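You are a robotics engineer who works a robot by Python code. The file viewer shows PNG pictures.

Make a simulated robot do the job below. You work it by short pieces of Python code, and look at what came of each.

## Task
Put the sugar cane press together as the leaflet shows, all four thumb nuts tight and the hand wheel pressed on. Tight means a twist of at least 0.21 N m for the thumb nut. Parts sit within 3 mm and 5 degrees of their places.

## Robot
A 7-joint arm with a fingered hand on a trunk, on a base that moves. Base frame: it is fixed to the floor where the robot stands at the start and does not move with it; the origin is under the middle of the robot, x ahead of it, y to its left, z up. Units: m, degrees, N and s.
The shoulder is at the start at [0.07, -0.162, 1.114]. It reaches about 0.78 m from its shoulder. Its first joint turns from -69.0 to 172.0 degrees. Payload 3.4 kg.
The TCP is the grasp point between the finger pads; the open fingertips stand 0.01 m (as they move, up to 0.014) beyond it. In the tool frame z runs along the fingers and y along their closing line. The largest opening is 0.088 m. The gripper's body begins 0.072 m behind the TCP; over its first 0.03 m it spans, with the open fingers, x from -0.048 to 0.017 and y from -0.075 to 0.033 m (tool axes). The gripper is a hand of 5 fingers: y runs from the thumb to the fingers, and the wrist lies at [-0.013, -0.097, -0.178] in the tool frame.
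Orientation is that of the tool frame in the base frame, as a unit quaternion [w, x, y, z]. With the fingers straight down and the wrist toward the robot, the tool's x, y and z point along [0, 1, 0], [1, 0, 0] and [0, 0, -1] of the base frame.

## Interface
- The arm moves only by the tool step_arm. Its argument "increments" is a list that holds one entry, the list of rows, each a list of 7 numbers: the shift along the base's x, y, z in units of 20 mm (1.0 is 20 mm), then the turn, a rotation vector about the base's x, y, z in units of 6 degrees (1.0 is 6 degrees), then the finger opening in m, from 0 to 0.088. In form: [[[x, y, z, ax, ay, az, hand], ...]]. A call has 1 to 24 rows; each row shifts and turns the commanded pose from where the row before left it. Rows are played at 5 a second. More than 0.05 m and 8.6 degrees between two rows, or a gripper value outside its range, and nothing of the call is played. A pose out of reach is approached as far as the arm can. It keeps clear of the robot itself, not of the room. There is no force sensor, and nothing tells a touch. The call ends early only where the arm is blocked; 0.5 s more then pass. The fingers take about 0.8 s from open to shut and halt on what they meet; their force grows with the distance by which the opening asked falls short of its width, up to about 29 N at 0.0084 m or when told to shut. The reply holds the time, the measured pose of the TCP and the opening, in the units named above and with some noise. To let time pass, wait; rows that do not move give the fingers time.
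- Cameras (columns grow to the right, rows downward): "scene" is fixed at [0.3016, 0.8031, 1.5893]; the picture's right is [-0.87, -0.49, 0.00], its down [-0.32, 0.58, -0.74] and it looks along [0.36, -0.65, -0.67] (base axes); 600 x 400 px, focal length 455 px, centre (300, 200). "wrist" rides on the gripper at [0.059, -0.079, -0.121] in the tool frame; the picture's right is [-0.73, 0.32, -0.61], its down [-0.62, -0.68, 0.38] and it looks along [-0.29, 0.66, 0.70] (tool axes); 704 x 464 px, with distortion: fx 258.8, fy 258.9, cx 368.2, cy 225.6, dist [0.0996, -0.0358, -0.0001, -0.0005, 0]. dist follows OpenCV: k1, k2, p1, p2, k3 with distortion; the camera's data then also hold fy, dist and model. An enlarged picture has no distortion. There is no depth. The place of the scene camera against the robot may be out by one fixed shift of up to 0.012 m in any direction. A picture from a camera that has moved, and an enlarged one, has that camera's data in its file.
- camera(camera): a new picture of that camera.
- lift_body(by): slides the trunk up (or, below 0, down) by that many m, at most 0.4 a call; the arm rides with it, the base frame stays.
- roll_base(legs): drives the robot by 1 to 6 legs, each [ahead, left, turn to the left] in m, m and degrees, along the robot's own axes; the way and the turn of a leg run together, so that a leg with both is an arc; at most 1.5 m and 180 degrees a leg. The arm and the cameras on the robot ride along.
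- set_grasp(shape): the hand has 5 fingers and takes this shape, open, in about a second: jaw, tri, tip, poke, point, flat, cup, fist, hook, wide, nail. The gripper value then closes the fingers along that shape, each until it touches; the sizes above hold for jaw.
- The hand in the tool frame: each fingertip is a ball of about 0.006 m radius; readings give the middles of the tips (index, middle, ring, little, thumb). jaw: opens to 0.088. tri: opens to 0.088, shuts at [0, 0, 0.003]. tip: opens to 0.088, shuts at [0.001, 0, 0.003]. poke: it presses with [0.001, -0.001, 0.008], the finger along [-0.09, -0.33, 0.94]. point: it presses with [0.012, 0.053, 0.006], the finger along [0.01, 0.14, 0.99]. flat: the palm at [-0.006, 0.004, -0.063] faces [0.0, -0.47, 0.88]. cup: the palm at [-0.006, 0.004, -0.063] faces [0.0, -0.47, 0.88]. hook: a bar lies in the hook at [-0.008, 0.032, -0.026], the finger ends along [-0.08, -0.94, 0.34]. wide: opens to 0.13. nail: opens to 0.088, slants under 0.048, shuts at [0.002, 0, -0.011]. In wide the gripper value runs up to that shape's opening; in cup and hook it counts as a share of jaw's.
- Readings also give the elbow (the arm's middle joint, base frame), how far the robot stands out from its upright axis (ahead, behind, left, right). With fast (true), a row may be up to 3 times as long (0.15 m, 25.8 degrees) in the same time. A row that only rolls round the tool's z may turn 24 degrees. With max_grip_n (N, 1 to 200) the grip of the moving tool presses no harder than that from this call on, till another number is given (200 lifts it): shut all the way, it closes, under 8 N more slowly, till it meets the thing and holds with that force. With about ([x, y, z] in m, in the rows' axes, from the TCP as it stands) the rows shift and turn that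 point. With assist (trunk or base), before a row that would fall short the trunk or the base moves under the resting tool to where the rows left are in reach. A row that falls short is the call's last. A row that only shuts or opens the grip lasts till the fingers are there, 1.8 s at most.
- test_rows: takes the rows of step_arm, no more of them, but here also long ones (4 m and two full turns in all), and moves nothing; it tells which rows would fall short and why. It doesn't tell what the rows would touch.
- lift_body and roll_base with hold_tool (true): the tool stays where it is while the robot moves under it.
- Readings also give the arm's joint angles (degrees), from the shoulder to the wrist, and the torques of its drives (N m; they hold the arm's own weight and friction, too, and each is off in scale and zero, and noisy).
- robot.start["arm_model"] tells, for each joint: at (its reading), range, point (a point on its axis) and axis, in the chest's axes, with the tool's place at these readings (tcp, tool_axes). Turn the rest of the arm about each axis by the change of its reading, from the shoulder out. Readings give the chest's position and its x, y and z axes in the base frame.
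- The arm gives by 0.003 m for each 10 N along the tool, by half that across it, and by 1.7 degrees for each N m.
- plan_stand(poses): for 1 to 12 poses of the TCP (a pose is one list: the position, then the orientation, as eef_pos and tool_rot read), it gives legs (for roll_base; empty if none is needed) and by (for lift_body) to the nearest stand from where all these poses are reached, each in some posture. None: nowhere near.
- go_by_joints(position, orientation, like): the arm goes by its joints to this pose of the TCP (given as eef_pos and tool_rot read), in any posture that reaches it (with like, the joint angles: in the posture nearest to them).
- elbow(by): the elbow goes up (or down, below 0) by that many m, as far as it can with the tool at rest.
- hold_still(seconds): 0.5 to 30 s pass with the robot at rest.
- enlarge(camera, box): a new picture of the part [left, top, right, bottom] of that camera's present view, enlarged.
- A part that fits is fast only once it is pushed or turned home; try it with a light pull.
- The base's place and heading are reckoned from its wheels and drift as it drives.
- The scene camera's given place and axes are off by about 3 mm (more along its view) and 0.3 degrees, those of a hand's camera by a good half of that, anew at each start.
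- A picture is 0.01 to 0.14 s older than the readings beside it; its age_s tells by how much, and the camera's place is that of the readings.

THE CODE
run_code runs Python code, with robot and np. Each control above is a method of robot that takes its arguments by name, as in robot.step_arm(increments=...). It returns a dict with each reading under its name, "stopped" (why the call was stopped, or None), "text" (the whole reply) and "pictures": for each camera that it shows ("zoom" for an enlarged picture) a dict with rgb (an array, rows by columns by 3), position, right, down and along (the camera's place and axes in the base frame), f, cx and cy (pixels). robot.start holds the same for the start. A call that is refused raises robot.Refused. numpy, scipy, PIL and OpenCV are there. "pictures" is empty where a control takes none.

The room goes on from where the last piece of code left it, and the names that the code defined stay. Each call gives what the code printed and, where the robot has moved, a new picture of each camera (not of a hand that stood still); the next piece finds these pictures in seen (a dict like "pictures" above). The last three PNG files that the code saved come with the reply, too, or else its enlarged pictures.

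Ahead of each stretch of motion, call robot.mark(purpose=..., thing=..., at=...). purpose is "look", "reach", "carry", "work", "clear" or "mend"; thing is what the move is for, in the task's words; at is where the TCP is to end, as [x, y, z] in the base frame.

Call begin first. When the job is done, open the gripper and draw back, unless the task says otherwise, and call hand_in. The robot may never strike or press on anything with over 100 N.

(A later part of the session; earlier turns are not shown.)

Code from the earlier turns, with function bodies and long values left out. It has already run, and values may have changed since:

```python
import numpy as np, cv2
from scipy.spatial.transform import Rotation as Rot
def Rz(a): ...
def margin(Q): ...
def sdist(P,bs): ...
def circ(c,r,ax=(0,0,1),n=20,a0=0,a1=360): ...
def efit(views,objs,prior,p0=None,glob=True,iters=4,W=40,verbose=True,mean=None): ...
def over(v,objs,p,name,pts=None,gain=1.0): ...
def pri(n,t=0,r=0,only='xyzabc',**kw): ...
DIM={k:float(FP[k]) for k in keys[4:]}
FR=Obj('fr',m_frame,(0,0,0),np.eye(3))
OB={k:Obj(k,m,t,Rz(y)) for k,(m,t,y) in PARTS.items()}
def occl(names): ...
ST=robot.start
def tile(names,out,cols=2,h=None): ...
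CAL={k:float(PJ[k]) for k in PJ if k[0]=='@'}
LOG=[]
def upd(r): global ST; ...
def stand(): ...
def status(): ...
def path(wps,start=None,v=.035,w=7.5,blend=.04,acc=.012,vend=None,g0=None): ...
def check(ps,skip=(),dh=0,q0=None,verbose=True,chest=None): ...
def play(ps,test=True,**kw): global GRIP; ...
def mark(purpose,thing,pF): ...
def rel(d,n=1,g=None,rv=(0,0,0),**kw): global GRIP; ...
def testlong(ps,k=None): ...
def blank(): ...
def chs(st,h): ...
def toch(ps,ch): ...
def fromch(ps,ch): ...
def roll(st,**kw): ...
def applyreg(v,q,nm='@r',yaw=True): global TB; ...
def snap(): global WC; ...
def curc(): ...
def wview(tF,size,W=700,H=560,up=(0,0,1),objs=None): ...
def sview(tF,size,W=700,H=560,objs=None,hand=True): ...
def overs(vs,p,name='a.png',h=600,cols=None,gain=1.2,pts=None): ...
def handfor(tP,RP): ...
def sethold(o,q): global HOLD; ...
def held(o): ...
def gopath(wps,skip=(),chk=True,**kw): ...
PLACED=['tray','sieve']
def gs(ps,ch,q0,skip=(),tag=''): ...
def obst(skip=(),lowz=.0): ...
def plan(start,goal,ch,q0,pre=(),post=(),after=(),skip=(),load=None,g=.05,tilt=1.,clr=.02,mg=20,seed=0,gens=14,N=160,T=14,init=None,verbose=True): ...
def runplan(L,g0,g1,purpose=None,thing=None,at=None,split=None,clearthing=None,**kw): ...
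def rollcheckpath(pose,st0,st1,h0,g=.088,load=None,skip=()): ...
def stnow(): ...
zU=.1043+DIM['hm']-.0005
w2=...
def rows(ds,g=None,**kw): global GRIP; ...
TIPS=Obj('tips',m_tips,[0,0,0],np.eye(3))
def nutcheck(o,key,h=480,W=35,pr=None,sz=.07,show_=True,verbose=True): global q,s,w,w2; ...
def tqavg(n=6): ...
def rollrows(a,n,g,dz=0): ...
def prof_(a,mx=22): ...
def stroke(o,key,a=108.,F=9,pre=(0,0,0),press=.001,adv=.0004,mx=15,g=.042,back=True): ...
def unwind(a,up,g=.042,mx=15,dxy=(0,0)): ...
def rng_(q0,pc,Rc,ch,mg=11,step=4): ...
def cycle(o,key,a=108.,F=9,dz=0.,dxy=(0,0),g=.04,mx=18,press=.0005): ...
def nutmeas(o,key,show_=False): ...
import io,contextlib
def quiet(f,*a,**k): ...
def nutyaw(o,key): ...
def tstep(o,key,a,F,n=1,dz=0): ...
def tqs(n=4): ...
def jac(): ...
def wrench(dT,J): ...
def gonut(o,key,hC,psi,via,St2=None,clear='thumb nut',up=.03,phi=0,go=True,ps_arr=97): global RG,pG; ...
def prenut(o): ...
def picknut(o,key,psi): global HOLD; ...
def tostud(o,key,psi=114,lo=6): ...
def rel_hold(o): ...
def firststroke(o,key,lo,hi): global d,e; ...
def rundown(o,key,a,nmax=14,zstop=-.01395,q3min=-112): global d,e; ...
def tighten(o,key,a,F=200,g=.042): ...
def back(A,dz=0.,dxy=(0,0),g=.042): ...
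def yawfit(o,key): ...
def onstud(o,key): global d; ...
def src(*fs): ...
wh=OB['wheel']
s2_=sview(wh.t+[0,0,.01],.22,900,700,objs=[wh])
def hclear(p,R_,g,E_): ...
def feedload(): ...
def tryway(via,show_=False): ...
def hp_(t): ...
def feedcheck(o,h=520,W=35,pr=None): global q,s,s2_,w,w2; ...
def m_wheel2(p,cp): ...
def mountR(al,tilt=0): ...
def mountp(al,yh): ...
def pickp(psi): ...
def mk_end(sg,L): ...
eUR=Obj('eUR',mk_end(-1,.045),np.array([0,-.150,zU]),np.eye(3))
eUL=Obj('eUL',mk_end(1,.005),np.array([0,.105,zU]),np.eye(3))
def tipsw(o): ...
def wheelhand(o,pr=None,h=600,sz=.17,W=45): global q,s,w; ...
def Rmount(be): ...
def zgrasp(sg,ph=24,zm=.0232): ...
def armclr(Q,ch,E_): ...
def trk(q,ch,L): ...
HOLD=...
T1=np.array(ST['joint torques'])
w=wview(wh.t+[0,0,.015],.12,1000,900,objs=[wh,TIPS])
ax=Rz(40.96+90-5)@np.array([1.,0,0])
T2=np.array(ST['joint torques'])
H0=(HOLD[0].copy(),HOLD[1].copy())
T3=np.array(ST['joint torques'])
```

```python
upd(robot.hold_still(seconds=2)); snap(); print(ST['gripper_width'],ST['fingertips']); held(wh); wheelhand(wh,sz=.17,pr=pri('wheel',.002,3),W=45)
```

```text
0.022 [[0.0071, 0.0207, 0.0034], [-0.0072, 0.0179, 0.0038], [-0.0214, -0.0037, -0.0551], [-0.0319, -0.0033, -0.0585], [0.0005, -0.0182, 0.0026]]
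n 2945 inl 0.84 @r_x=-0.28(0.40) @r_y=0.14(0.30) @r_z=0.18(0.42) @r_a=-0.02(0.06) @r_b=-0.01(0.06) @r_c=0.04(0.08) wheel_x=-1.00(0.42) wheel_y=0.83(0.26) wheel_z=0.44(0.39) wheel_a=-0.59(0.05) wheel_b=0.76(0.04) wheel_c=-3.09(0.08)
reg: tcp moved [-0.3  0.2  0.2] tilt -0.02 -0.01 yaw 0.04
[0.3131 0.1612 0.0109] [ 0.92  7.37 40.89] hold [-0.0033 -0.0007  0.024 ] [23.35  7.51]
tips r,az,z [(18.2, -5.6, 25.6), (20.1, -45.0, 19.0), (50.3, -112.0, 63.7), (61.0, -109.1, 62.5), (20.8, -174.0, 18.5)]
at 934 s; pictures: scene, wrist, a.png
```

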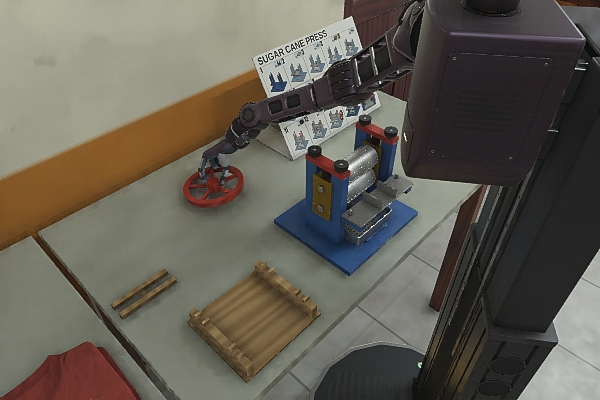

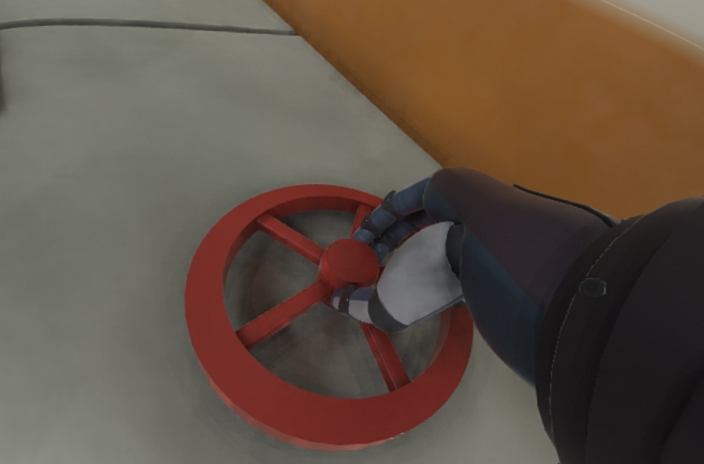

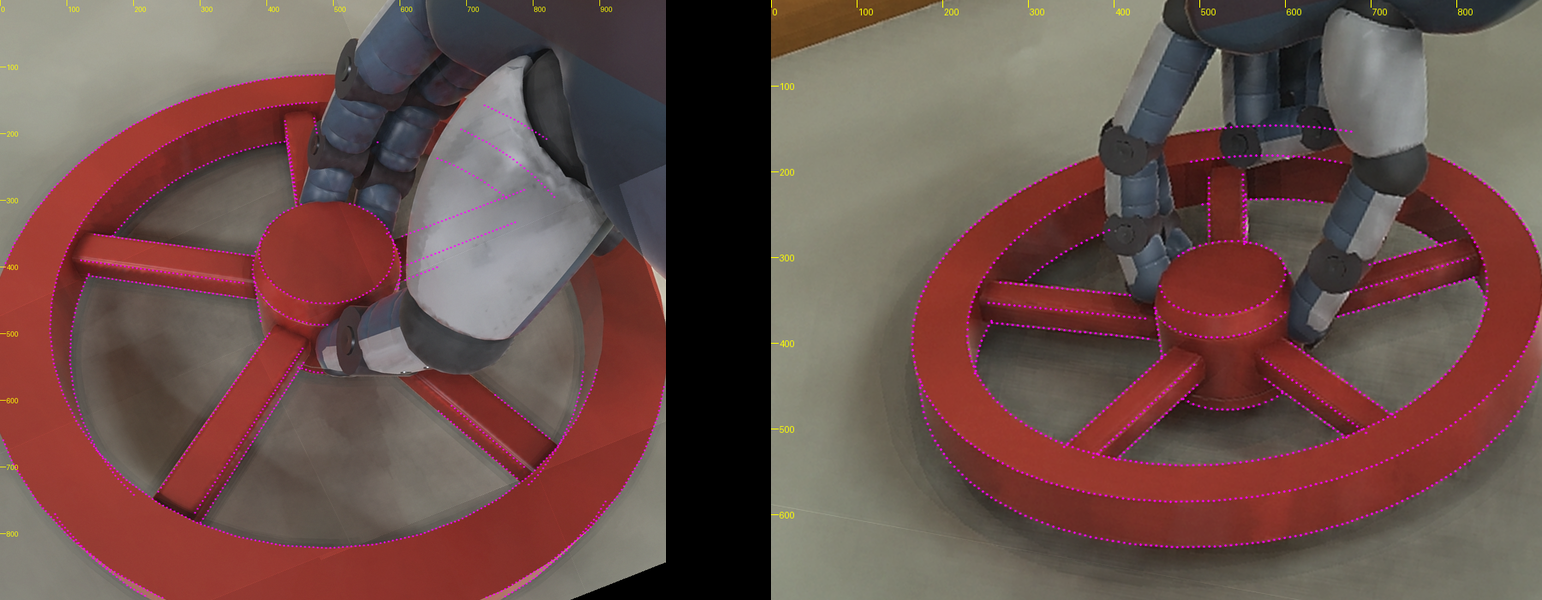

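```python
def wheelload():
    P=np.array([[.072*np.cos(a),.072*np.sin(a),.0137] for a in np.radians(np.arange(0,360,24))]+[[0,0,.010]])
    return np.c_[P@HOLD[1].T+HOLD[0],np.r_[np.full(len(P)-1,.012),.018]]
st=stnow(); h0=stand()[0][2]; pc,Rc=curc(); q0=np.array(ST['joint angles']); print(st,h0,q0)
yE=-.1485
best=[]
for S2 in((-.38,-.06,5),(-.37,-.03,0),(-.40,-.08,10)):
  c2=chs(S2,h0); pre=handfor((0,yE-.03,zU),Rmount(-90)); end=handfor((0,-.122,zU),Rmount(-90))
  for pm in((.20,.13,.31),(.17,.17,.32)):
    for f in(.0,.35):
        pre1=fromch(toch([(*pre,0)],c2),stand())[0]; rv=Rot.from_matrix(pre1[1]@Rc.T).as_rotvec(); Rm=Rot.from_rotvec(f*rv).as_matrix()@Rc
        pm_=np.array(pm)+[0,0,.085*np.sin(f*np.pi/2)]
        Q1,er=trk(q0,stand(),[(pc,Rc),(pc+[0,0,.08],Rc),(pm_,Rm)]); m2=fromch(toch([(pm_,Rm,0)],stand()),c2)[0][:2]
        Q2,e2=trk(Q1[-1],c2,[m2,pre]); Q3,e3=trk(Q2[-1],c2,[pre,end])
        print(S2,pm,f,'m %.0f %.0f %.0f'%(margin(Q1).min(),margin(Q2).min(),margin(Q3).min()),'q6 %.0f %.0f %.0f'%tuple(np.abs(Q[:,5]).min() for Q in(Q1,Q2,Q3)),Q1[-1].round(0),Q3[-1].round(0),m2[0].round(2),'rot',np.degrees(np.linalg.norm(rv)).round(0))
blank()
```

```text
(np.float64(-0.29907206465002056), np.float64(0.07602331693357728), 34.96793506089733) 0.5305511068040079 [ 30.6  36.4 -38.4  46.2  90.8 -31.5 -19.5]
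(-0.38, -0.06, 5) (0.2, 0.13, 0.31) 0.0 m 20 20 15 q6 32 31 33 [ 27.  81. -36. 124.  66. -46.  56.] [  5.  62. -44. 120.  67. -37. 157.] [ 0.08 -0.26  0.31] rot 122.0
(-0.38, -0.06, 5) (0.2, 0.13, 0.31) 0.35 m 19 21 13 q6 32 28 30 [ 36.  80. -33. 119.  86. -62.  84.] [ 10.  64. -49. 120.  67. -34. 159.] [ 0.08 -0.26  0.36] rot 122.0
(-0.38, -0.06, 5) (0.17, 0.17, 0.32) 0.0 m 14 14 17 q6 32 34 36 [ 32.  72. -36. 130.  58. -58.  65.] [  1.  60. -38. 120.  67. -40. 155.] [ 0.07 -0.21  0.32] rot 122.0
(-0.38, -0.06, 5) (0.17, 0.17, 0.32) 0.35 m 10 13 15 q6 32 30 33 [ 40.  72. -33. 125.  78. -71.  95.] [  6.  63. -45. 120.  67. -37. 157.] [ 0.07 -0.21  0.37] rot 122.0
(-0.37, -0.03, 0) (0.2, 0.13, 0.31) 0.0 m 20 20 24 q6 32 36 37 [ 27.  81. -36. 124.  66. -46.  56.] [  8.  62. -45. 118.  74. -39. 148.] [ 0.07 -0.27  0.31] rot 119.0
(-0.37, -0.03, 0) (0.2, 0.13, 0.31) 0.35 m 16 19 23 q6 32 34 34 [ 37.  79. -34. 118.  86. -65.  82.] [ 12.  64. -51. 118.  75. -36. 149.] [ 0.07 -0.27  0.36] rot 119.0
(-0.37, -0.03, 0) (0.17, 0.17, 0.32) 0.0 m 14 14 25 q6 32 39 40 [ 32.  72. -36. 130.  58. -58.  65.] [  4.  60. -40. 118.  74. -42. 147.] [ 0.07 -0.22  0.32] rot 119.0
(-0.37, -0.03, 0) (0.17, 0.17, 0.32) 0.35 m 8 11 24 q6 32 36 36 [ 42.  71. -34. 124.  79. -73.  93.] [  9.  63. -46. 118.  74. -39. 148.] [ 0.07 -0.22  0.37] rot 119.0
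(-0.4, -0.08, 10) (0.2, 0.13, 0.31) 0.0 m 20 20 10 q6 32 27 30 [ 27.  81. -36. 124.  66. -46.  56.] [  4.  63. -42. 120.  64. -35. 162.] [ 0.08 -0.24  0.31] rot 126.0
(-0.4, -0.08, 10) (0.2, 0.13, 0.31) 0.35 m 21 22 7 q6 32 24 28 [ 34.  81. -33. 120.  85. -60.  86.] [  8.  65. -48. 120.  64. -32. 165.] [ 0.08 -0.24  0.36] rot 126.0
(-0.4, -0.08, 10) (0.17, 0.17, 0.32) 0.0 m 14 14 12 q6 32 30 33 [ 32.  72. -36. 130.  58. -58.  65.] [  0.  61. -36. 120.  65. -38. 160.] [ 0.07 -0.19  0.32] rot 126.0
(-0.4, -0.08, 10) (0.17, 0.17, 0.32) 0.35 m 12 15 9 q6 32 27 30 [ 39.  72. -33. 126.  77. -69.  98.] [  5.  63. -43. 120.  64. -35. 163.] [ 0.07 -0.19  0.37] rot 126.0
at 934 s; pictures: z.png
```

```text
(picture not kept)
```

```python
S2=(-.37,-.02,-2); c2=chs(S2,h0); pre=handfor((0,yE-.03,zU),Rmount(-90))
pre1=fromch(toch([(*pre,0)],c2),stand())[0]; rv=Rot.from_matrix(pre1[1]@Rc.T).as_rotvec(); Rm=Rot.from_rotvec(.2*rv).as_matrix()@Rc; pm_=np.array([.225,.125,.325])
ps=path([(pc+[0,0,.07],Rc,0.),(pm_,Rm,0.)],start=(pc,Rc),v=.034,w=5,acc=.008,g0=0.); check([(a[0],a[1],.03) for a in ps],['wheel']); gs(ps,stand(),q0); testlong(ps)
L=wheelload(); print([round(float((sdist(L[:,:3]@a[1].T+a[0],obst(['wheel']))-L[:,3]).min()),3) for a in ps])
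rollcheckpath((pm_,Rm),st,S2,h0,g=.03,load=L,skip=['wheel'])
ok=play(ps); snap(); status(); print(ST['fingertips']); held(wh)
w=wview(wh.t+wh.R@[0,0,.012],.19,1000,900,objs=[wh,TIPS]); q=efit([w],None,pri('wheel',.002,3),p0=CAL,W=45); overs([w],q,h=500); sethold(wh,q); held(wh); print(HOLD[0],np.degrees(HOLD[1][:2,2]).round(2)); tipsw(wh)
```

```text
rows 13 margin 23 bad [] {'fing': (0.0188, 'table', 0), 'wrist': (0.0884, 'leaf', 0), 'arm': (0.0297, 'nut20', 0), 'palm': (0.1333, 'wallback', 2)} q [ 34.  77. -35. 114.  80. -58.  63.]
           margin  21@13/13 j6 step 11 q4min  45  [ 29.  76. -28. 114.  79. -60.  63.]
every row is in reach

[0.003, 0.012, 0.029, 0.053, 0.082, 0.105, 0.129, 0.15, 0.137, 0.131, 0.13, 0.134, 0.139, 0.142]
drive clearance [0.142 0.135 0.133 0.129 0.113 0.107 0.107 0.109 0.116 0.128 0.147]
t 937.1 tcp [0.2261 0.1257 0.3264] ang [ 17.98 -15.55  33.51] open 0.0229 q [32.6, 76.9, -33.0, 114.7, 79.4, -58.2, 63.9] elbow [ 0.072 -0.218  0.473] chest [-0.298  0.076  0.531] 35.0 stopped None
[[0.0067, 0.0207, 0.0037], [-0.0122, 0.016, 0.0029], [-0.0214, -0.0037, -0.0551], [-0.0319, -0.0033, -0.0585], [-0.0013, -0.0173, 0.0021]]
n 1481 inl 0.85 wheel_x=0.63(0.03) wheel_y=-3.56(0.03) wheel_z=-2.47(0.07) wheel_a=-4.53(0.08) wheel_b=-0.70(0.07) wheel_c=-0.15(0.07)
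[-0.0077 -0.0005  0.0241] [26.97  8.07]
tips r,az,z [(17.8, 2.2, 27.5), (19.9, -52.5, 18.6), (51.2, -111.0, 62.0), (61.6, -108.0, 60.1), (20.4, -173.6, 19.8)]
at 937 s; pictures: scene, wrist, a.png
```

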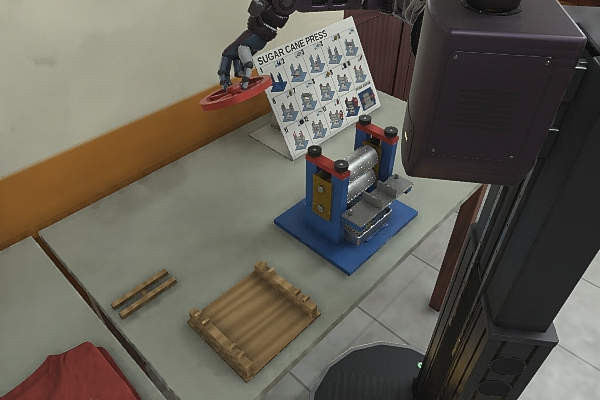

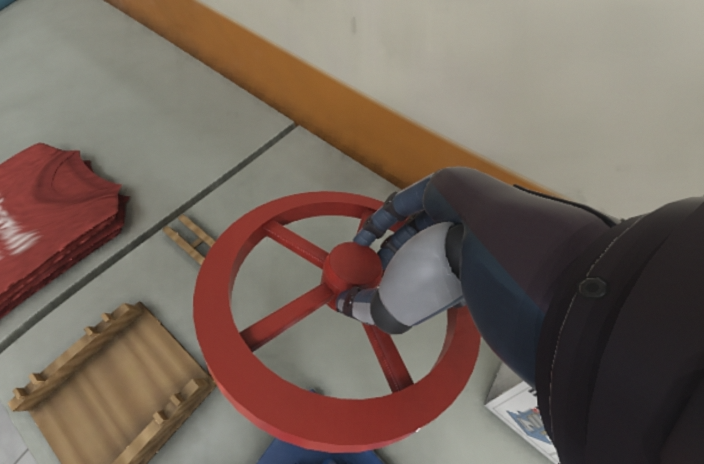

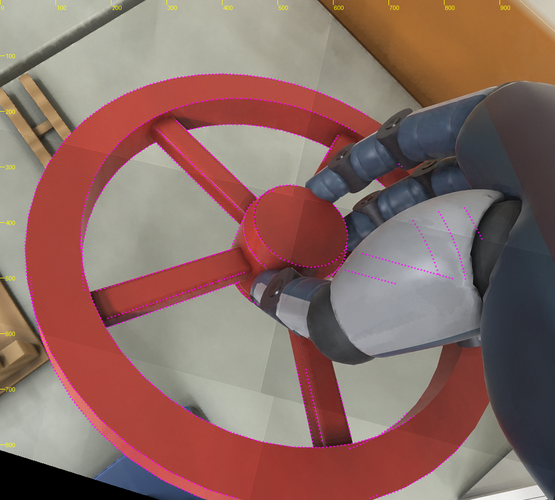

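```python
c_=wh.t+wh.R@[0,0,.02]
w=wview(c_,.085,900,800,objs=[wh,TIPS]); s=sview(c_,.11,900,800,objs=[wh,TIPS])
pc,Rc=curc(); pts=[pc+Rc@np.array(t_) for t_ in np.array(ST['fingertips'])[[0,1,4]]]
overs([w,s],CAL,h=800,gain=1.4,pts=pts)
```

```text
at 937 s; pictures: a.png
```

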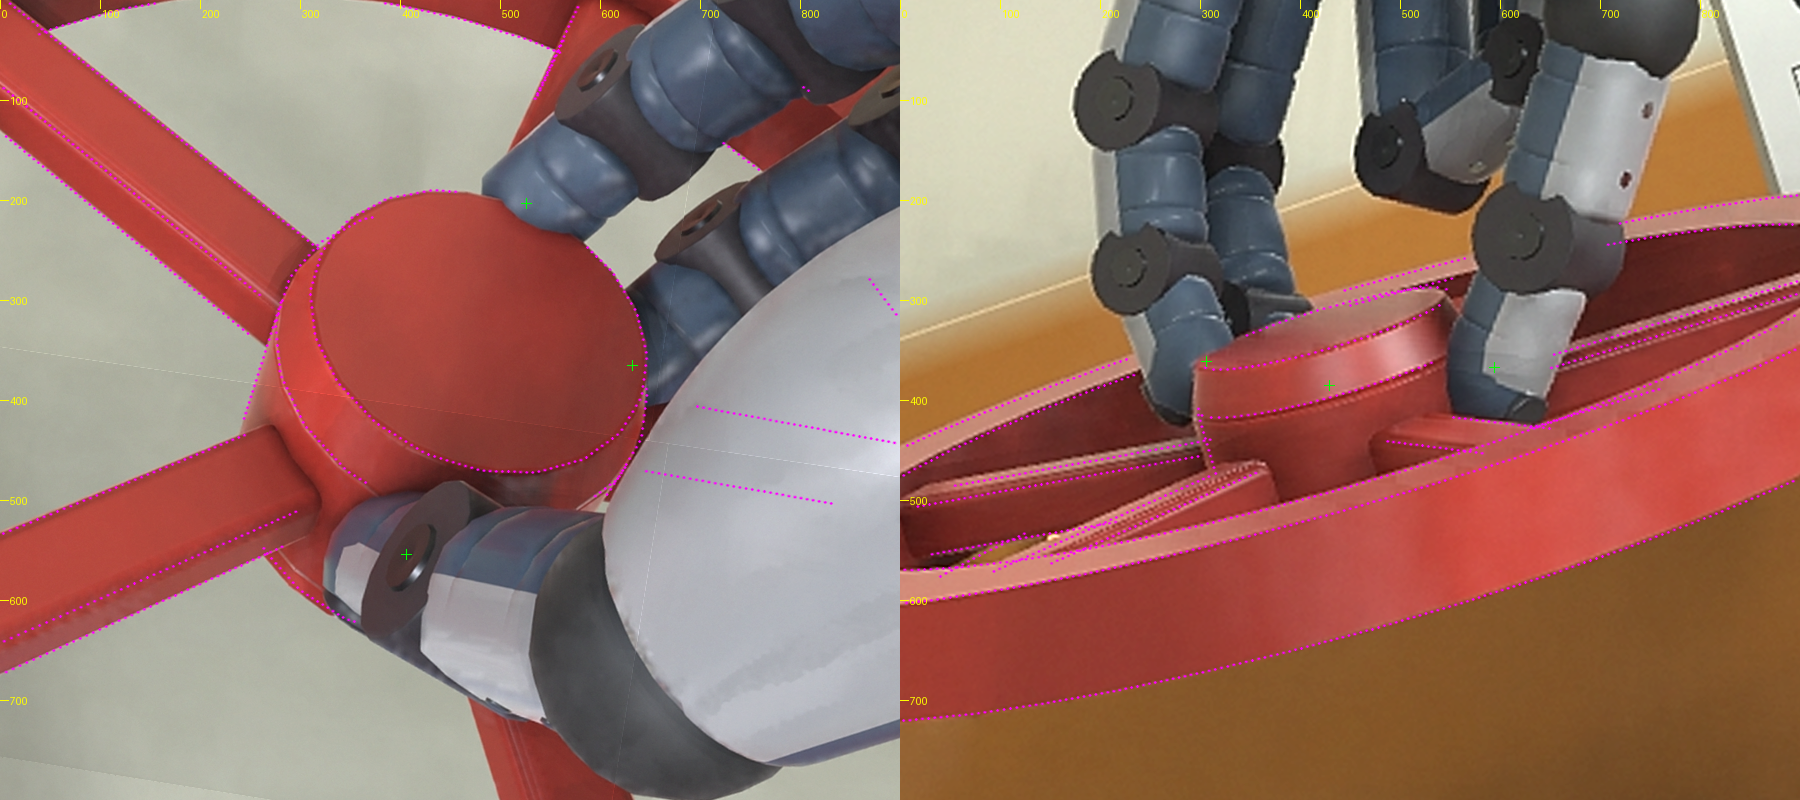

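```python
roll(S2); snap(); status(); print(ST['fingertips']); held(wh)
w=wview(wh.t+wh.R@[0,0,.012],.19,1000,900,objs=[wh,TIPS]); q=efit([w],None,pri('wheel',.002,3),p0=CAL,W=45); sethold(wh,q); held(wh); print(HOLD[0],np.degrees(HOLD[1][:2,2]).round(2)); tipsw(wh); qh=q; wH_=w
w=wview((0,-.05,.13),.42,900,900,objs=[FR]+occl(PLACED+['wheel'])); q=efit([w],None,pri('@r',.006,.2,z=.002,c=.6),p0=CAL,W=50); over(wH_,None,qh,'t0.png'); over(w,None,q,'t1.png'); tile(['t0.png','t1.png'],'a.png',h=600)
```

```text
t 939.6 tcp [ 0.0805 -0.2942  0.3246] ang [-18.4  -15.57  33.38] open 0.0212 q [32.5, 76.9, -33.0, 114.5, 79.5, -58.2, 63.7] elbow [-0.248 -0.482  0.472] chest [-0.371 -0.024  0.53 ] -1.4 stopped None
[[0.0072, 0.0204, 0.0028], [-0.0044, 0.017, 0.0033], [-0.0214, -0.0037, -0.0551], [-0.0319, -0.0033, -0.0585], [0.0007, -0.0188, 0.0023]]
n 1618 inl 0.65 wheel_x=0.15(0.03) wheel_y=2.88(0.04) wheel_z=0.99(0.08) wheel_a=-6.64(0.09) wheel_b=0.08(0.06) wheel_c=1.88(0.10)
[-0.0049 -0.0015  0.025 ] [32.69  6.07]
tips r,az,z [(19.3, -15.9, 27.3), (20.4, -43.6, 19.9), (60.0, -105.4, 55.6), (70.4, -103.6, 52.4), (21.2, -164.3, 19.8)]
n 256 inl 0.81 @r_x=0.76(0.86) @r_y=-2.66(1.16) @r_z=-1.35(1.23) @r_a=-0.06(0.15) @r_b=0.05(0.12) @r_c=-0.22(0.11)
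at 940 s; pictures: scene, wrist, a.png
```

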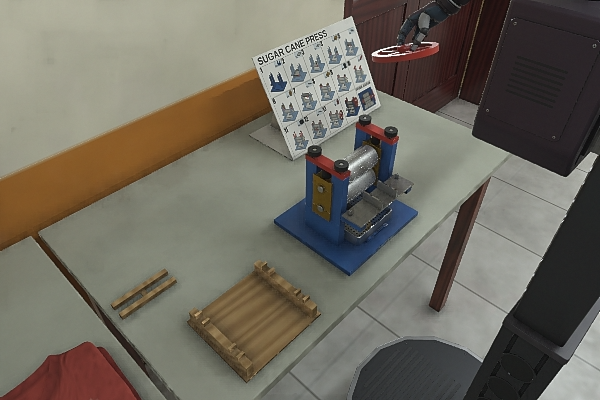

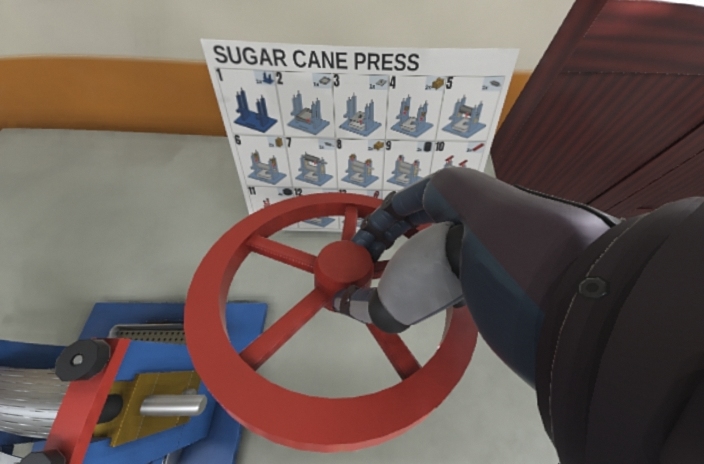

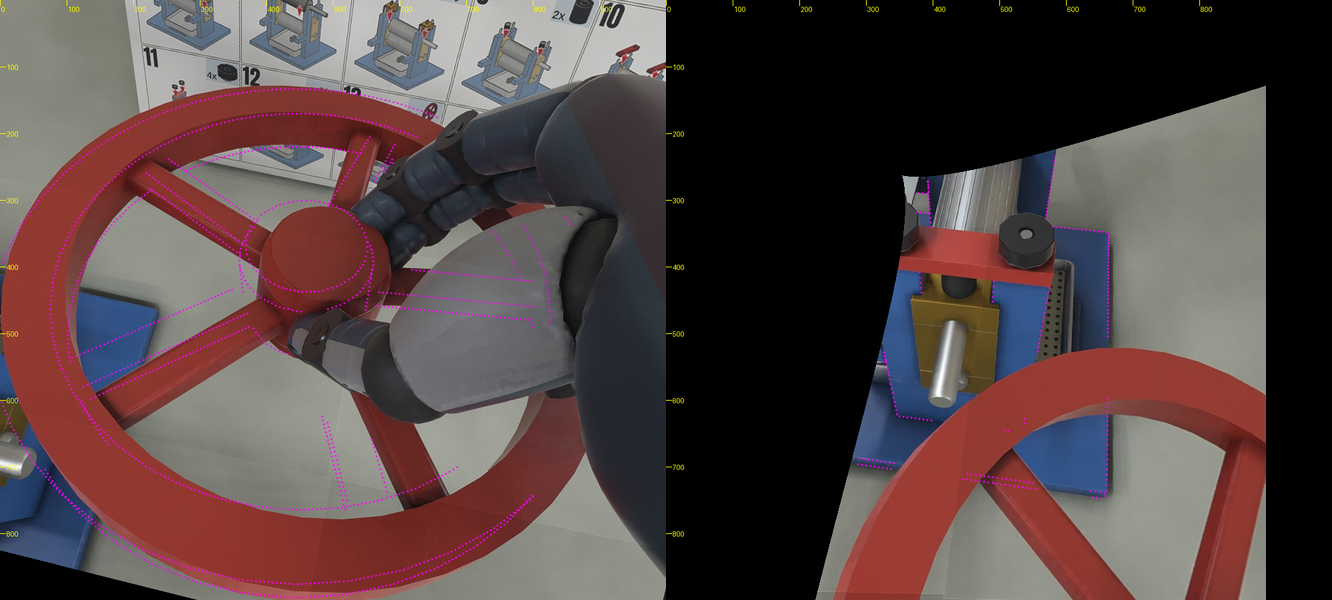

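```python
qF=q; wF=w
def refit(o,views,pr,extra={},tries=((0,0),(8,0),(-8,0),(16,0),(-16,0)),W=60):
    t0,R0=o.t.copy(),o.R.copy(); out=[]
    for a,_ in tries:
        o.t,o.R=t0,R0@Rz(a); b=io.StringIO()
        with contextlib.redirect_stdout(b): q_=efit(views,None,{**pr,**extra},p0=CAL,W=W)
        out.append((float(b.getvalue().split('inl')[1].split()[0]),o.pose(q_),q_,a))
        if out[-1][0]>.8: break
    out.sort(key=lambda x:-x[0]); print([(x[0],x[3]) for x in out]); o.t,o.R=out[0][1]
    q_={**out[0][2],**{o.n+'_'+k:0. for k in 'xyzabc'}}; return q_
HOLD=(np.array([-.004,-.0007,.0245]),H0[1]); held(wh)
q=refit(wh,[wH_],pri('wheel',.003,4),tries=((-8,0),(0,0),(8,0),(-16,0)))
sethold(wh,q); held(wh); print(HOLD[0],np.degrees(HOLD[1][:2,2]).round(2)); tipsw(wh)
c_=wh.t+wh.R@[0,0,.02]; s=sview(c_,.11,900,800,objs=[wh,TIPS]); pc,Rc=curc(); pts=[pc+Rc@np.array(t_) for t_ in np.array(ST['fingertips'])[[0,1,4]]]
overs([wH_,s],CAL,h=700,gain=1.4,pts=pts)
```

```text
[(0.81, 0), (0.64, -8)]
[-0.0049 -0.0015  0.025 ] [32.7   6.07]
tips r,az,z [(19.3, -25.0, 27.3), (20.4, -52.8, 19.9), (60.0, -114.5, 55.6), (70.4, -112.7, 52.4), (21.2, -173.3, 19.8)]
at 940 s; pictures: a.png
```

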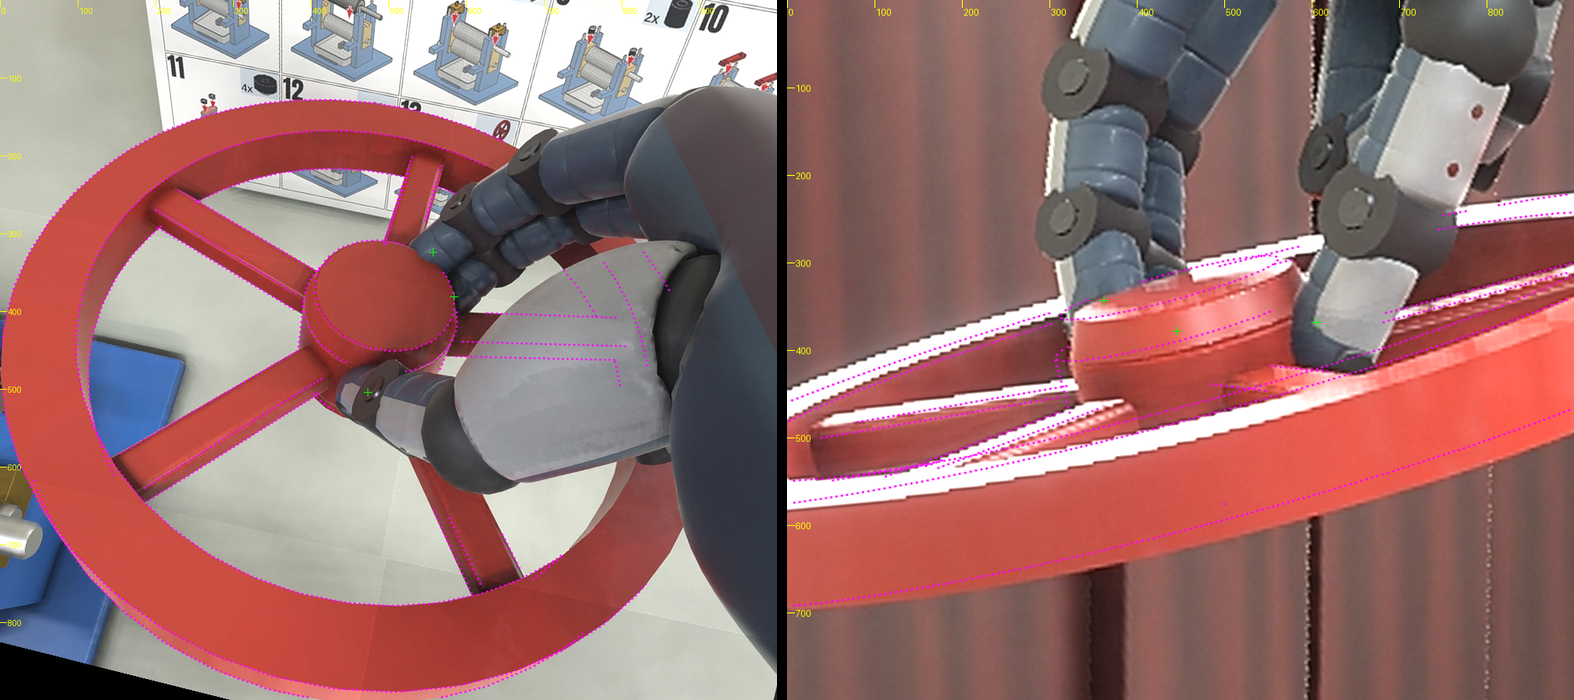

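```python
applyreg(wF,qF); held(wh); pc,Rc=curc(); q0=np.array(ST['joint angles'])
for be in(-90,-80,-70):
    pre=handfor((0,yE-.04,zU),Rmount(be)); end=handfor((0,-.122,zU),Rmount(be))
    A_=plan((pc,Rc),pre,stand(),q0,post=[end],skip=['wheel'],load=wheelload(),g=.03,tilt=.3,clr=.03)
    print(be,pre[0].round(3),(pre[1]@[0,1,0]).round(2),(pre[1]@[0,0,1]).round(2))
blank()
```

```text
reg: tcp moved [ 0.6 -3.  -1.4] tilt -0.06 0.05 yaw -0.22
plan cost 0.32 len 0.21 (direct 0.20) margin 5 (step 14/15 j7) hand 0.030 arm 0.162 tilt 2 yaw -3 q [  3.  58. -37. 123.  64. -47. 167.] end [  3.  58. -37. 123.  64. -47. 167.]
-90 [-0.01  -0.212  0.165] [-0.29 -0.11 -0.95] [ 0.52  0.81 -0.25]
plan cost 0.31 len 0.22 (direct 0.20) margin 8 (step 14/15 j7) hand 0.030 arm 0.158 tilt 2 yaw -2 q [ -4.  58. -35. 124.  55. -38. 164.] end [ -4.  58. -35. 124.  55. -38. 164.]
-80 [-0.01  -0.212  0.163] [-0.12 -0.11 -0.99] [ 0.56  0.81 -0.15]
plan cost 0.38 len 0.27 (direct 0.21) margin 21 (step 14/15 j7) hand 0.031 arm 0.161 tilt 10 yaw -10 q [-16.  50. -23. 123.  51. -34. 151.] end [-16.  50. -23. 123.  51. -34. 151.]
-70 [-0.01  -0.212  0.161] [ 0.06 -0.11 -0.99] [ 0.58  0.81 -0.05]
at 940 s; pictures: z.png
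```

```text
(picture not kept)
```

```python
be=-72
pre=handfor((0,yE-.04,zU),Rmount(be)); end=handfor((0,-.122,zU),Rmount(be))
A_=plan((pc,Rc),pre,stand(),q0,post=[end],skip=['wheel'],load=wheelload(),g=.03,tilt=.3,clr=.035)
ok=runplan(A_[0][:-1],0,0,v=.03,w=7,acc=.009); print(ST['fingertips']); held(wh)
wH_=wview(wh.t+wh.R@[0,0,.012],.20,1000,900,objs=[wh,TIPS])
q=refit(wh,[wH_],pri('wheel',.003,4),tries=((0,0),(8,0),(-8,0),(16,0),(-16,0))); sethold(wh,q); held(wh); print(HOLD[0],np.degrees(HOLD[1][:2,2]).round(2),wh.t,np.degrees(wh.R[[0,2],2]).round(2)); tipsw(wh)
s=sview((0,-.16,.16),.24,900,800,objs=[FR,wh,TIPS]+occl(PLACED)); overs([wH_,s],CAL,h=700,gain=1.3)
```

```text
plan cost 0.37 len 0.21 (direct 0.20) margin 10 (step 14/15 j7) hand 0.035 arm 0.161 tilt 1 yaw 1 q [ -9.  58. -34. 123.  47. -29. 162.] end [ -9.  58. -34. 123.  47. -29. 162.]
           margin  23@0/19 j6 step  5 q4min 115  [-14.  67. -28. 117.  75. -21. 138.]
t 944.5 tcp [-0.0089 -0.2126  0.1619] ang [-78.85 -83.96  45.98] open 0.0219 q [-8.7, 69.4, -35.9, 116.4, 75.9, -17.6, 139.4] elbow [-0.306 -0.469  0.402] chest [-0.37  -0.024  0.529] -1.6 stopped None
[[0.0052, 0.0201, 0.0034], [-0.0091, 0.0174, 0.0031], [-0.0214, -0.0037, -0.0551], [-0.0319, -0.0033, -0.0585], [-0.0018, -0.0177, 0.0023]]
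[(0.84, 0)]
[-0.0094 -0.0015  0.0249] [36.84  8.28] [-0.0016 -0.1871  0.1614] [ 5.65 -2.21]
tips r,az,z [(17.8, -23.9, 28.7), (21.4, -55.3, 19.3), (61.8, -113.9, 52.2), (71.8, -111.8, 48.0), (21.2, -170.0, 19.6)]
at 945 s; pictures: scene, wrist, a.png
```

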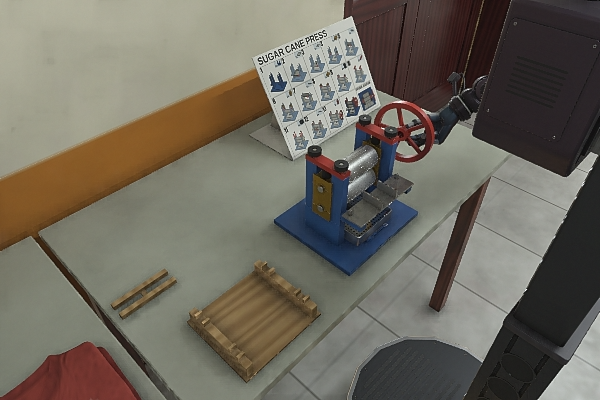

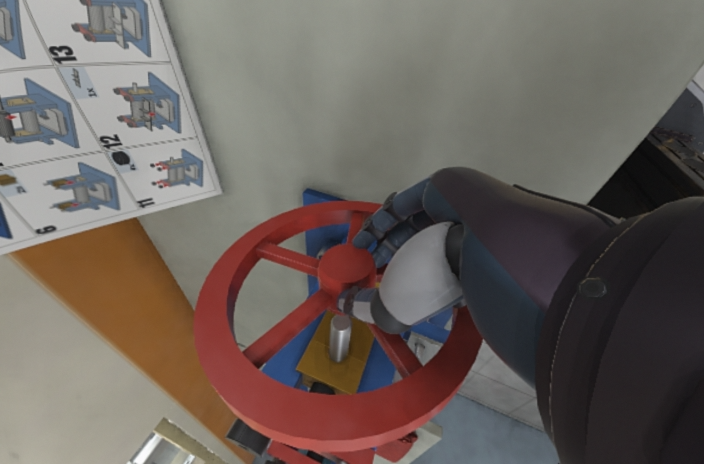

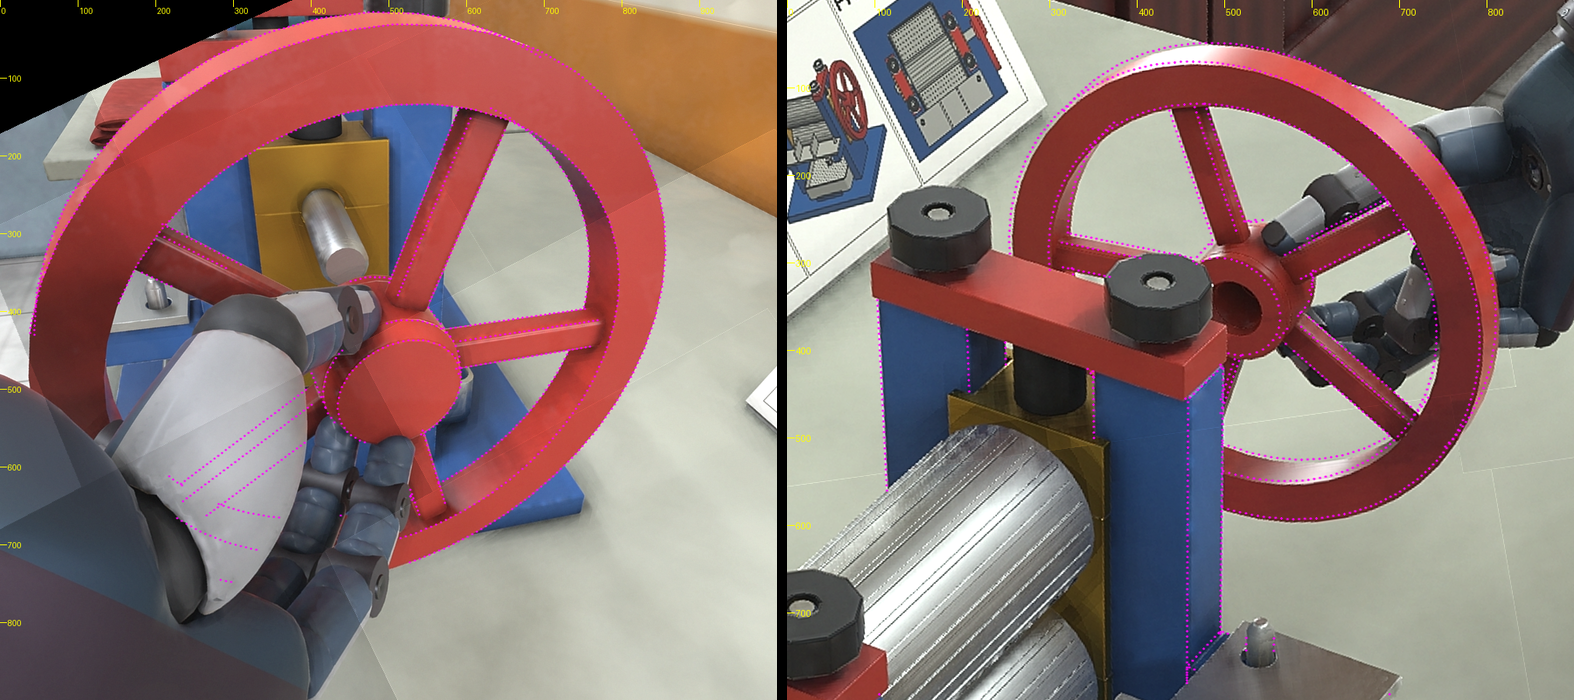

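```python
def m_wheel3(p,cp):
    E_,O=m_wheel2(p,cp); return E_+circ((0,0,-.0001),p['wb'],n=16),O
for D_ in(DIM,CAL): D_['wb']=.0088; D_['rf']=.0065; D_['rr']=.0079
wh.m=m_wheel3; eUR.t=np.array([0,yE,.1615]); eUL.t=np.array([0,.1047,.1614])
def shaftcheck(pr=None,extra={},h=640,W=45,tries=((0,0),(8,0),(-8,0))):
    global w,w2,s,s2_,q
    bl=[OB[k] for k in('topA','midA','lowA')]; oc=occl([k for k in PLACED if k not in('topA','midA','lowA','r2')])
    w=wview(wh.t+wh.R@[0,0,.012],.20,1000,900,objs=[wh,TIPS,FR]+oc+bl); w2=wview((0,-.135,.165),.085,900,800,objs=[eUR,FR,wh,TIPS]+bl+oc)
    s=sview((0,-.15,.16),.22,1000,900,objs=[FR,wh,TIPS]+occl(PLACED)); s['cg']=s['cg']+[('@q',np.eye(3))]
    q=refit(wh,[w,w2,s],pr or pri('wheel',.003,3),{**pri('@r',.002,.15,c=.25),**pri('@q',.0005,0),**pri('eUR',.0002,0,y=.0015),**extra},tries=tries,W=W)
    te=eUR.pose(q)[0]; d=wh.t-te; ax=np.degrees(wh.R[[0,2],2]); x_=wh.R[:,0]
    print('bore-shaft mm',(d*1000).round(2),'axis',ax.round(2),'beta %.1f'%np.degrees(np.arctan2(x_[2],x_[0])),'shaft end',(te*1000).round(2),'@r',[round(q['@r_'+k]*1000,1) for k in 'xyz'])
    overs([w2,s],q,h=h,gain=1.3); applyreg(w,q); sethold(wh,q); held(wh); tipsw(wh); return d,ax
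d,ax=shaftcheck(extra={'wb':.0008}); print(q['wb'])
```

```text
[(0.82, 0)]
bore-shaft mm [ -1.8  -39.03  -0.88] axis [ 5.63 -2.35] beta -75.1 shaft end [  -0.39 -148.02  161.44] @r [np.float64(-0.8), np.float64(-0.2), np.float64(-1.2)]
reg: tcp moved [-0.7 -0.  -1. ] tilt 0.12 -0.01 yaw -0.04
tips r,az,z [(17.8, -23.9, 28.8), (21.4, -55.2, 19.4), (61.9, -113.9, 52.2), (71.9, -111.8, 48.0), (21.2, -169.8, 19.6)]
0.009604325819828546
at 945 s; pictures: a.png
```

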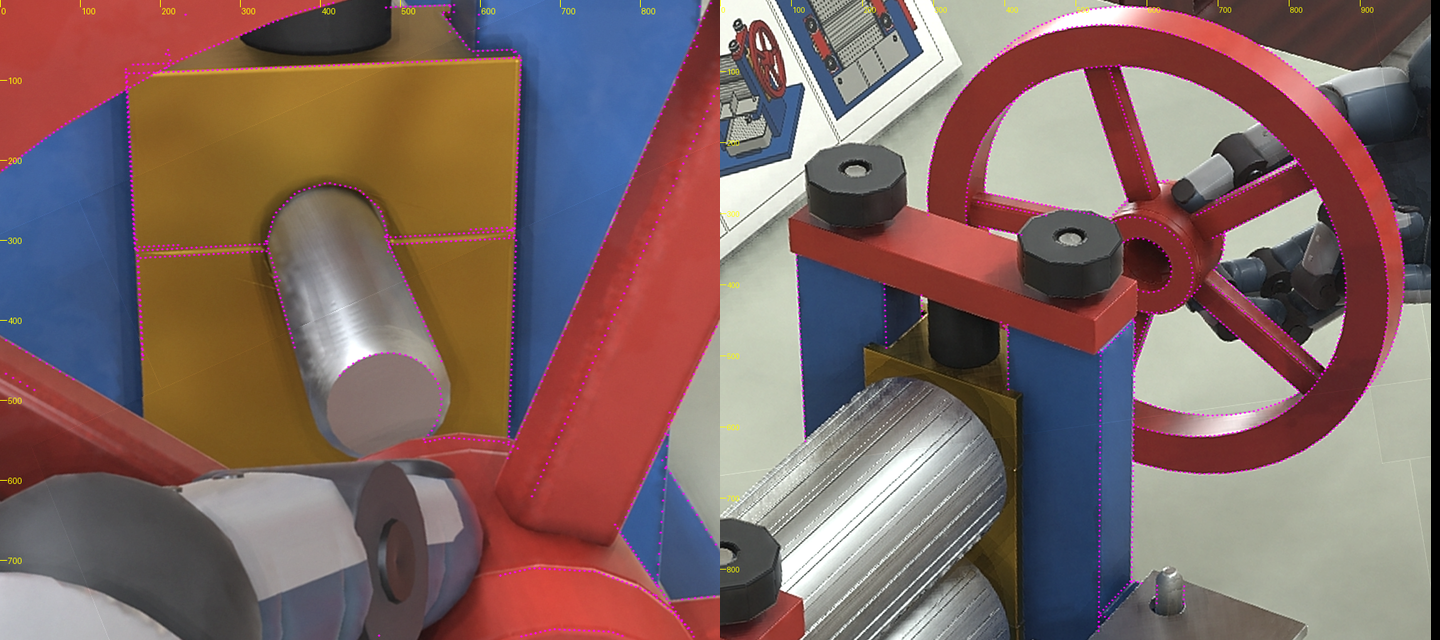

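```python
DIM['wb']=CAL['wb']=.0096; eUR.t=np.array([-.0002,-.1482,.1615])
def squareR(o):
    a=o.R[:,2]; b=np.array([0,-1.,0]); v=np.cross(a,b); n=np.linalg.norm(v); return Rot.from_rotvec(v/n*np.arcsin(n)).as_matrix()@o.R
pc,Rc=curc(); q0=np.array(ST['joint angles'])
g1=handfor(eUR.t+[0,-.007,0],squareR(wh)); g2=handfor(eUR.t+[0,.028,0],squareR(wh))
Q,er=trk(q0,stand(),[(pc,Rc),g1,g2]); print(Q.round(0))
gopath([(*g1,0.)],chk=False,v=.014,acc=.007,w=2.5); T0=np.array(ST['joint torques']); print(ST['joint angles'],ST['fingertips']); held(wh)
d,ax=shaftcheck()
```

```text
[[-11.  66. -33. 121.  54. -22. 160.]
 [-15.  60. -28. 124.  42. -29. 169.]
 [-14.  56. -28. 125.  39. -33. 170.]
 [-13.  52. -29. 126.  36. -37. 171.]]
  miss cam [-1.7  1.8  0.4] eef [-0.5  0.8 -1.5] deg [ 0.2  -0.22 -0.02]
[-18.4, 55.4, -21.8, 124.0, 45.8, -32.6, 161.6] [[0.0052, 0.0201, 0.0034], [-0.0091, 0.0174, 0.0031], [-0.0214, -0.0037, -0.0551], [-0.0319, -0.0033, -0.0585], [-0.0018, -0.0177, 0.0023]]
[(0.81, 0)]
bore-shaft mm [-0.42 -6.19 -0.09] axis [-0.53  0.18] beta -74.4 shaft end [  -0.25 -148.2   161.47] @r [np.float64(1.0), np.float64(-1.3), np.float64(-0.5)]
reg: tcp moved [ 1.1 -1.3 -0.5] tilt 0.01 -0.06 yaw 0.0
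tips r,az,z [(17.8, -23.8, 29.0), (21.4, -55.5, 19.7), (61.5, -114.1, 53.0), (71.5, -112.0, 49.0), (21.2, -170.3, 20.0)]
at 946 s; pictures: scene, wrist, a.png
```

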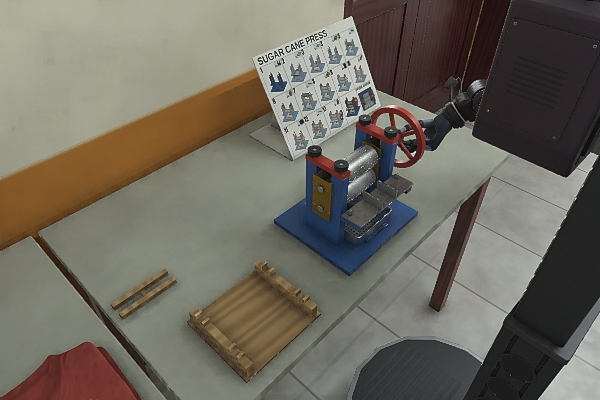

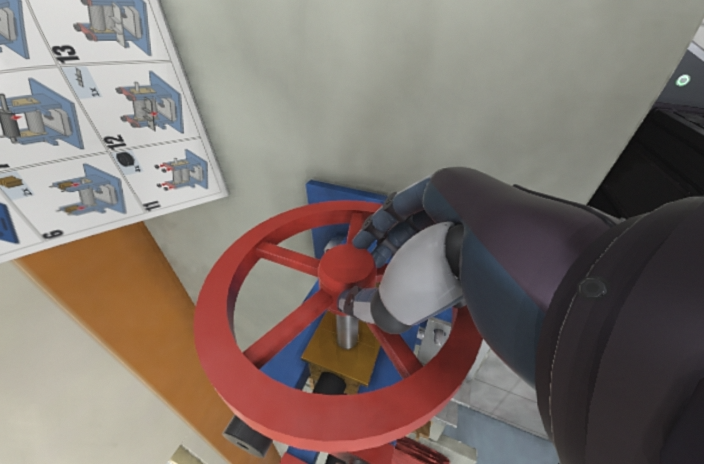

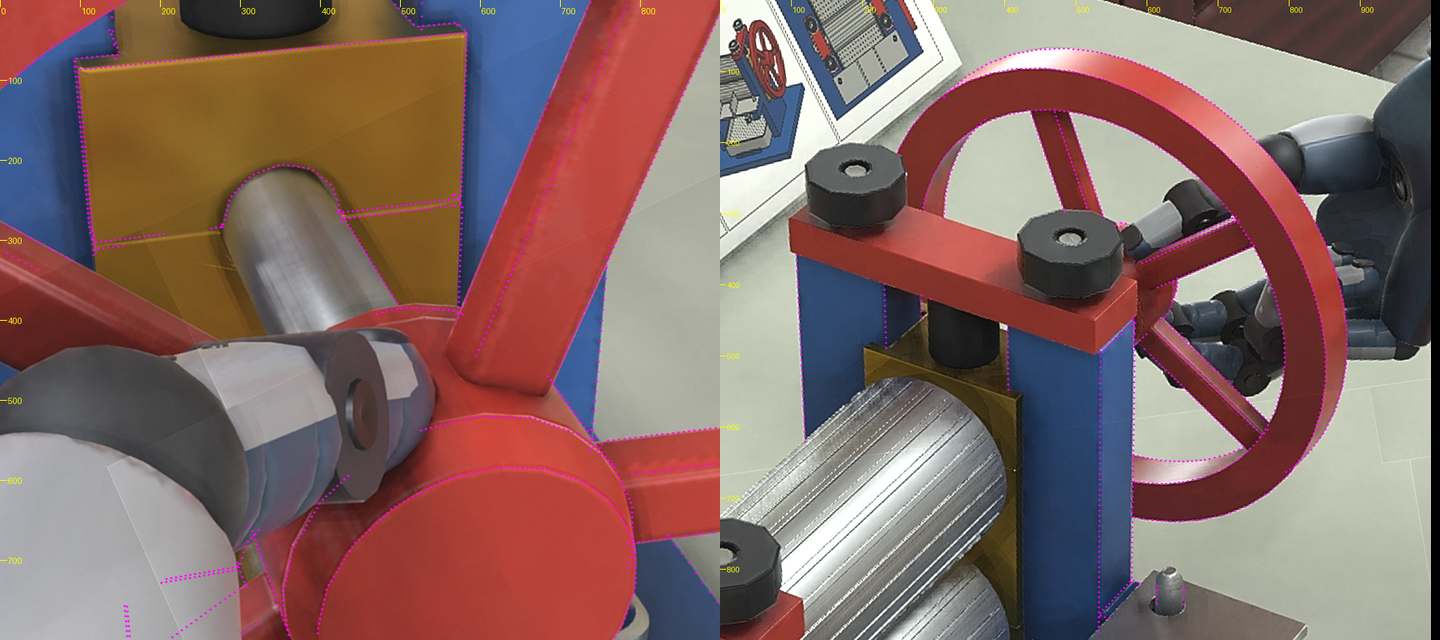

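```python
mark('work','hand wheel',handfor((0,-.1266,zU),wh.R)[0])
rows([(.0003,.004,.0001,0,0,0,0.),(0,.005,0,0,0,0,0.),(0,.005,0,0,0,0,0.)])
print(wrench(np.array(ST['joint torques'])-T0,jac())[0].round(2),ST['joint angles'],ST['fingertips']); held(wh)
d,ax=shaftcheck()
```

```text
[ 1.29  2.34 -2.52 -0.06 -0.03 -0.13] [-19.2, 49.1, -18.4, 124.9, 45.5, -38.5, 157.7] [[0.0052, 0.0201, 0.0034], [-0.009, 0.0164, 0.0026], [-0.0214, -0.0037, -0.0551], [-0.0319, -0.0033, -0.0585], [-0.0021, -0.0163, 0.0022]]
[(0.82, 0)]
bore-shaft mm [-0.22  7.25  0.68] axis [0.78 0.1 ] beta -74.3 shaft end [  -0.18 -148.2   161.51] @r [np.float64(-0.4), np.float64(-0.8), np.float64(1.0)]
reg: tcp moved [-0.3 -0.7  1.2] tilt 0.07 -0.05 yaw 0.0
tips r,az,z [(18.0, -24.1, 29.0), (20.8, -57.6, 19.8), (62.2, -113.9, 51.8), (72.1, -111.9, 47.6), (20.0, -167.8, 20.0)]
at 947 s; pictures: scene, wrist, a.png
```

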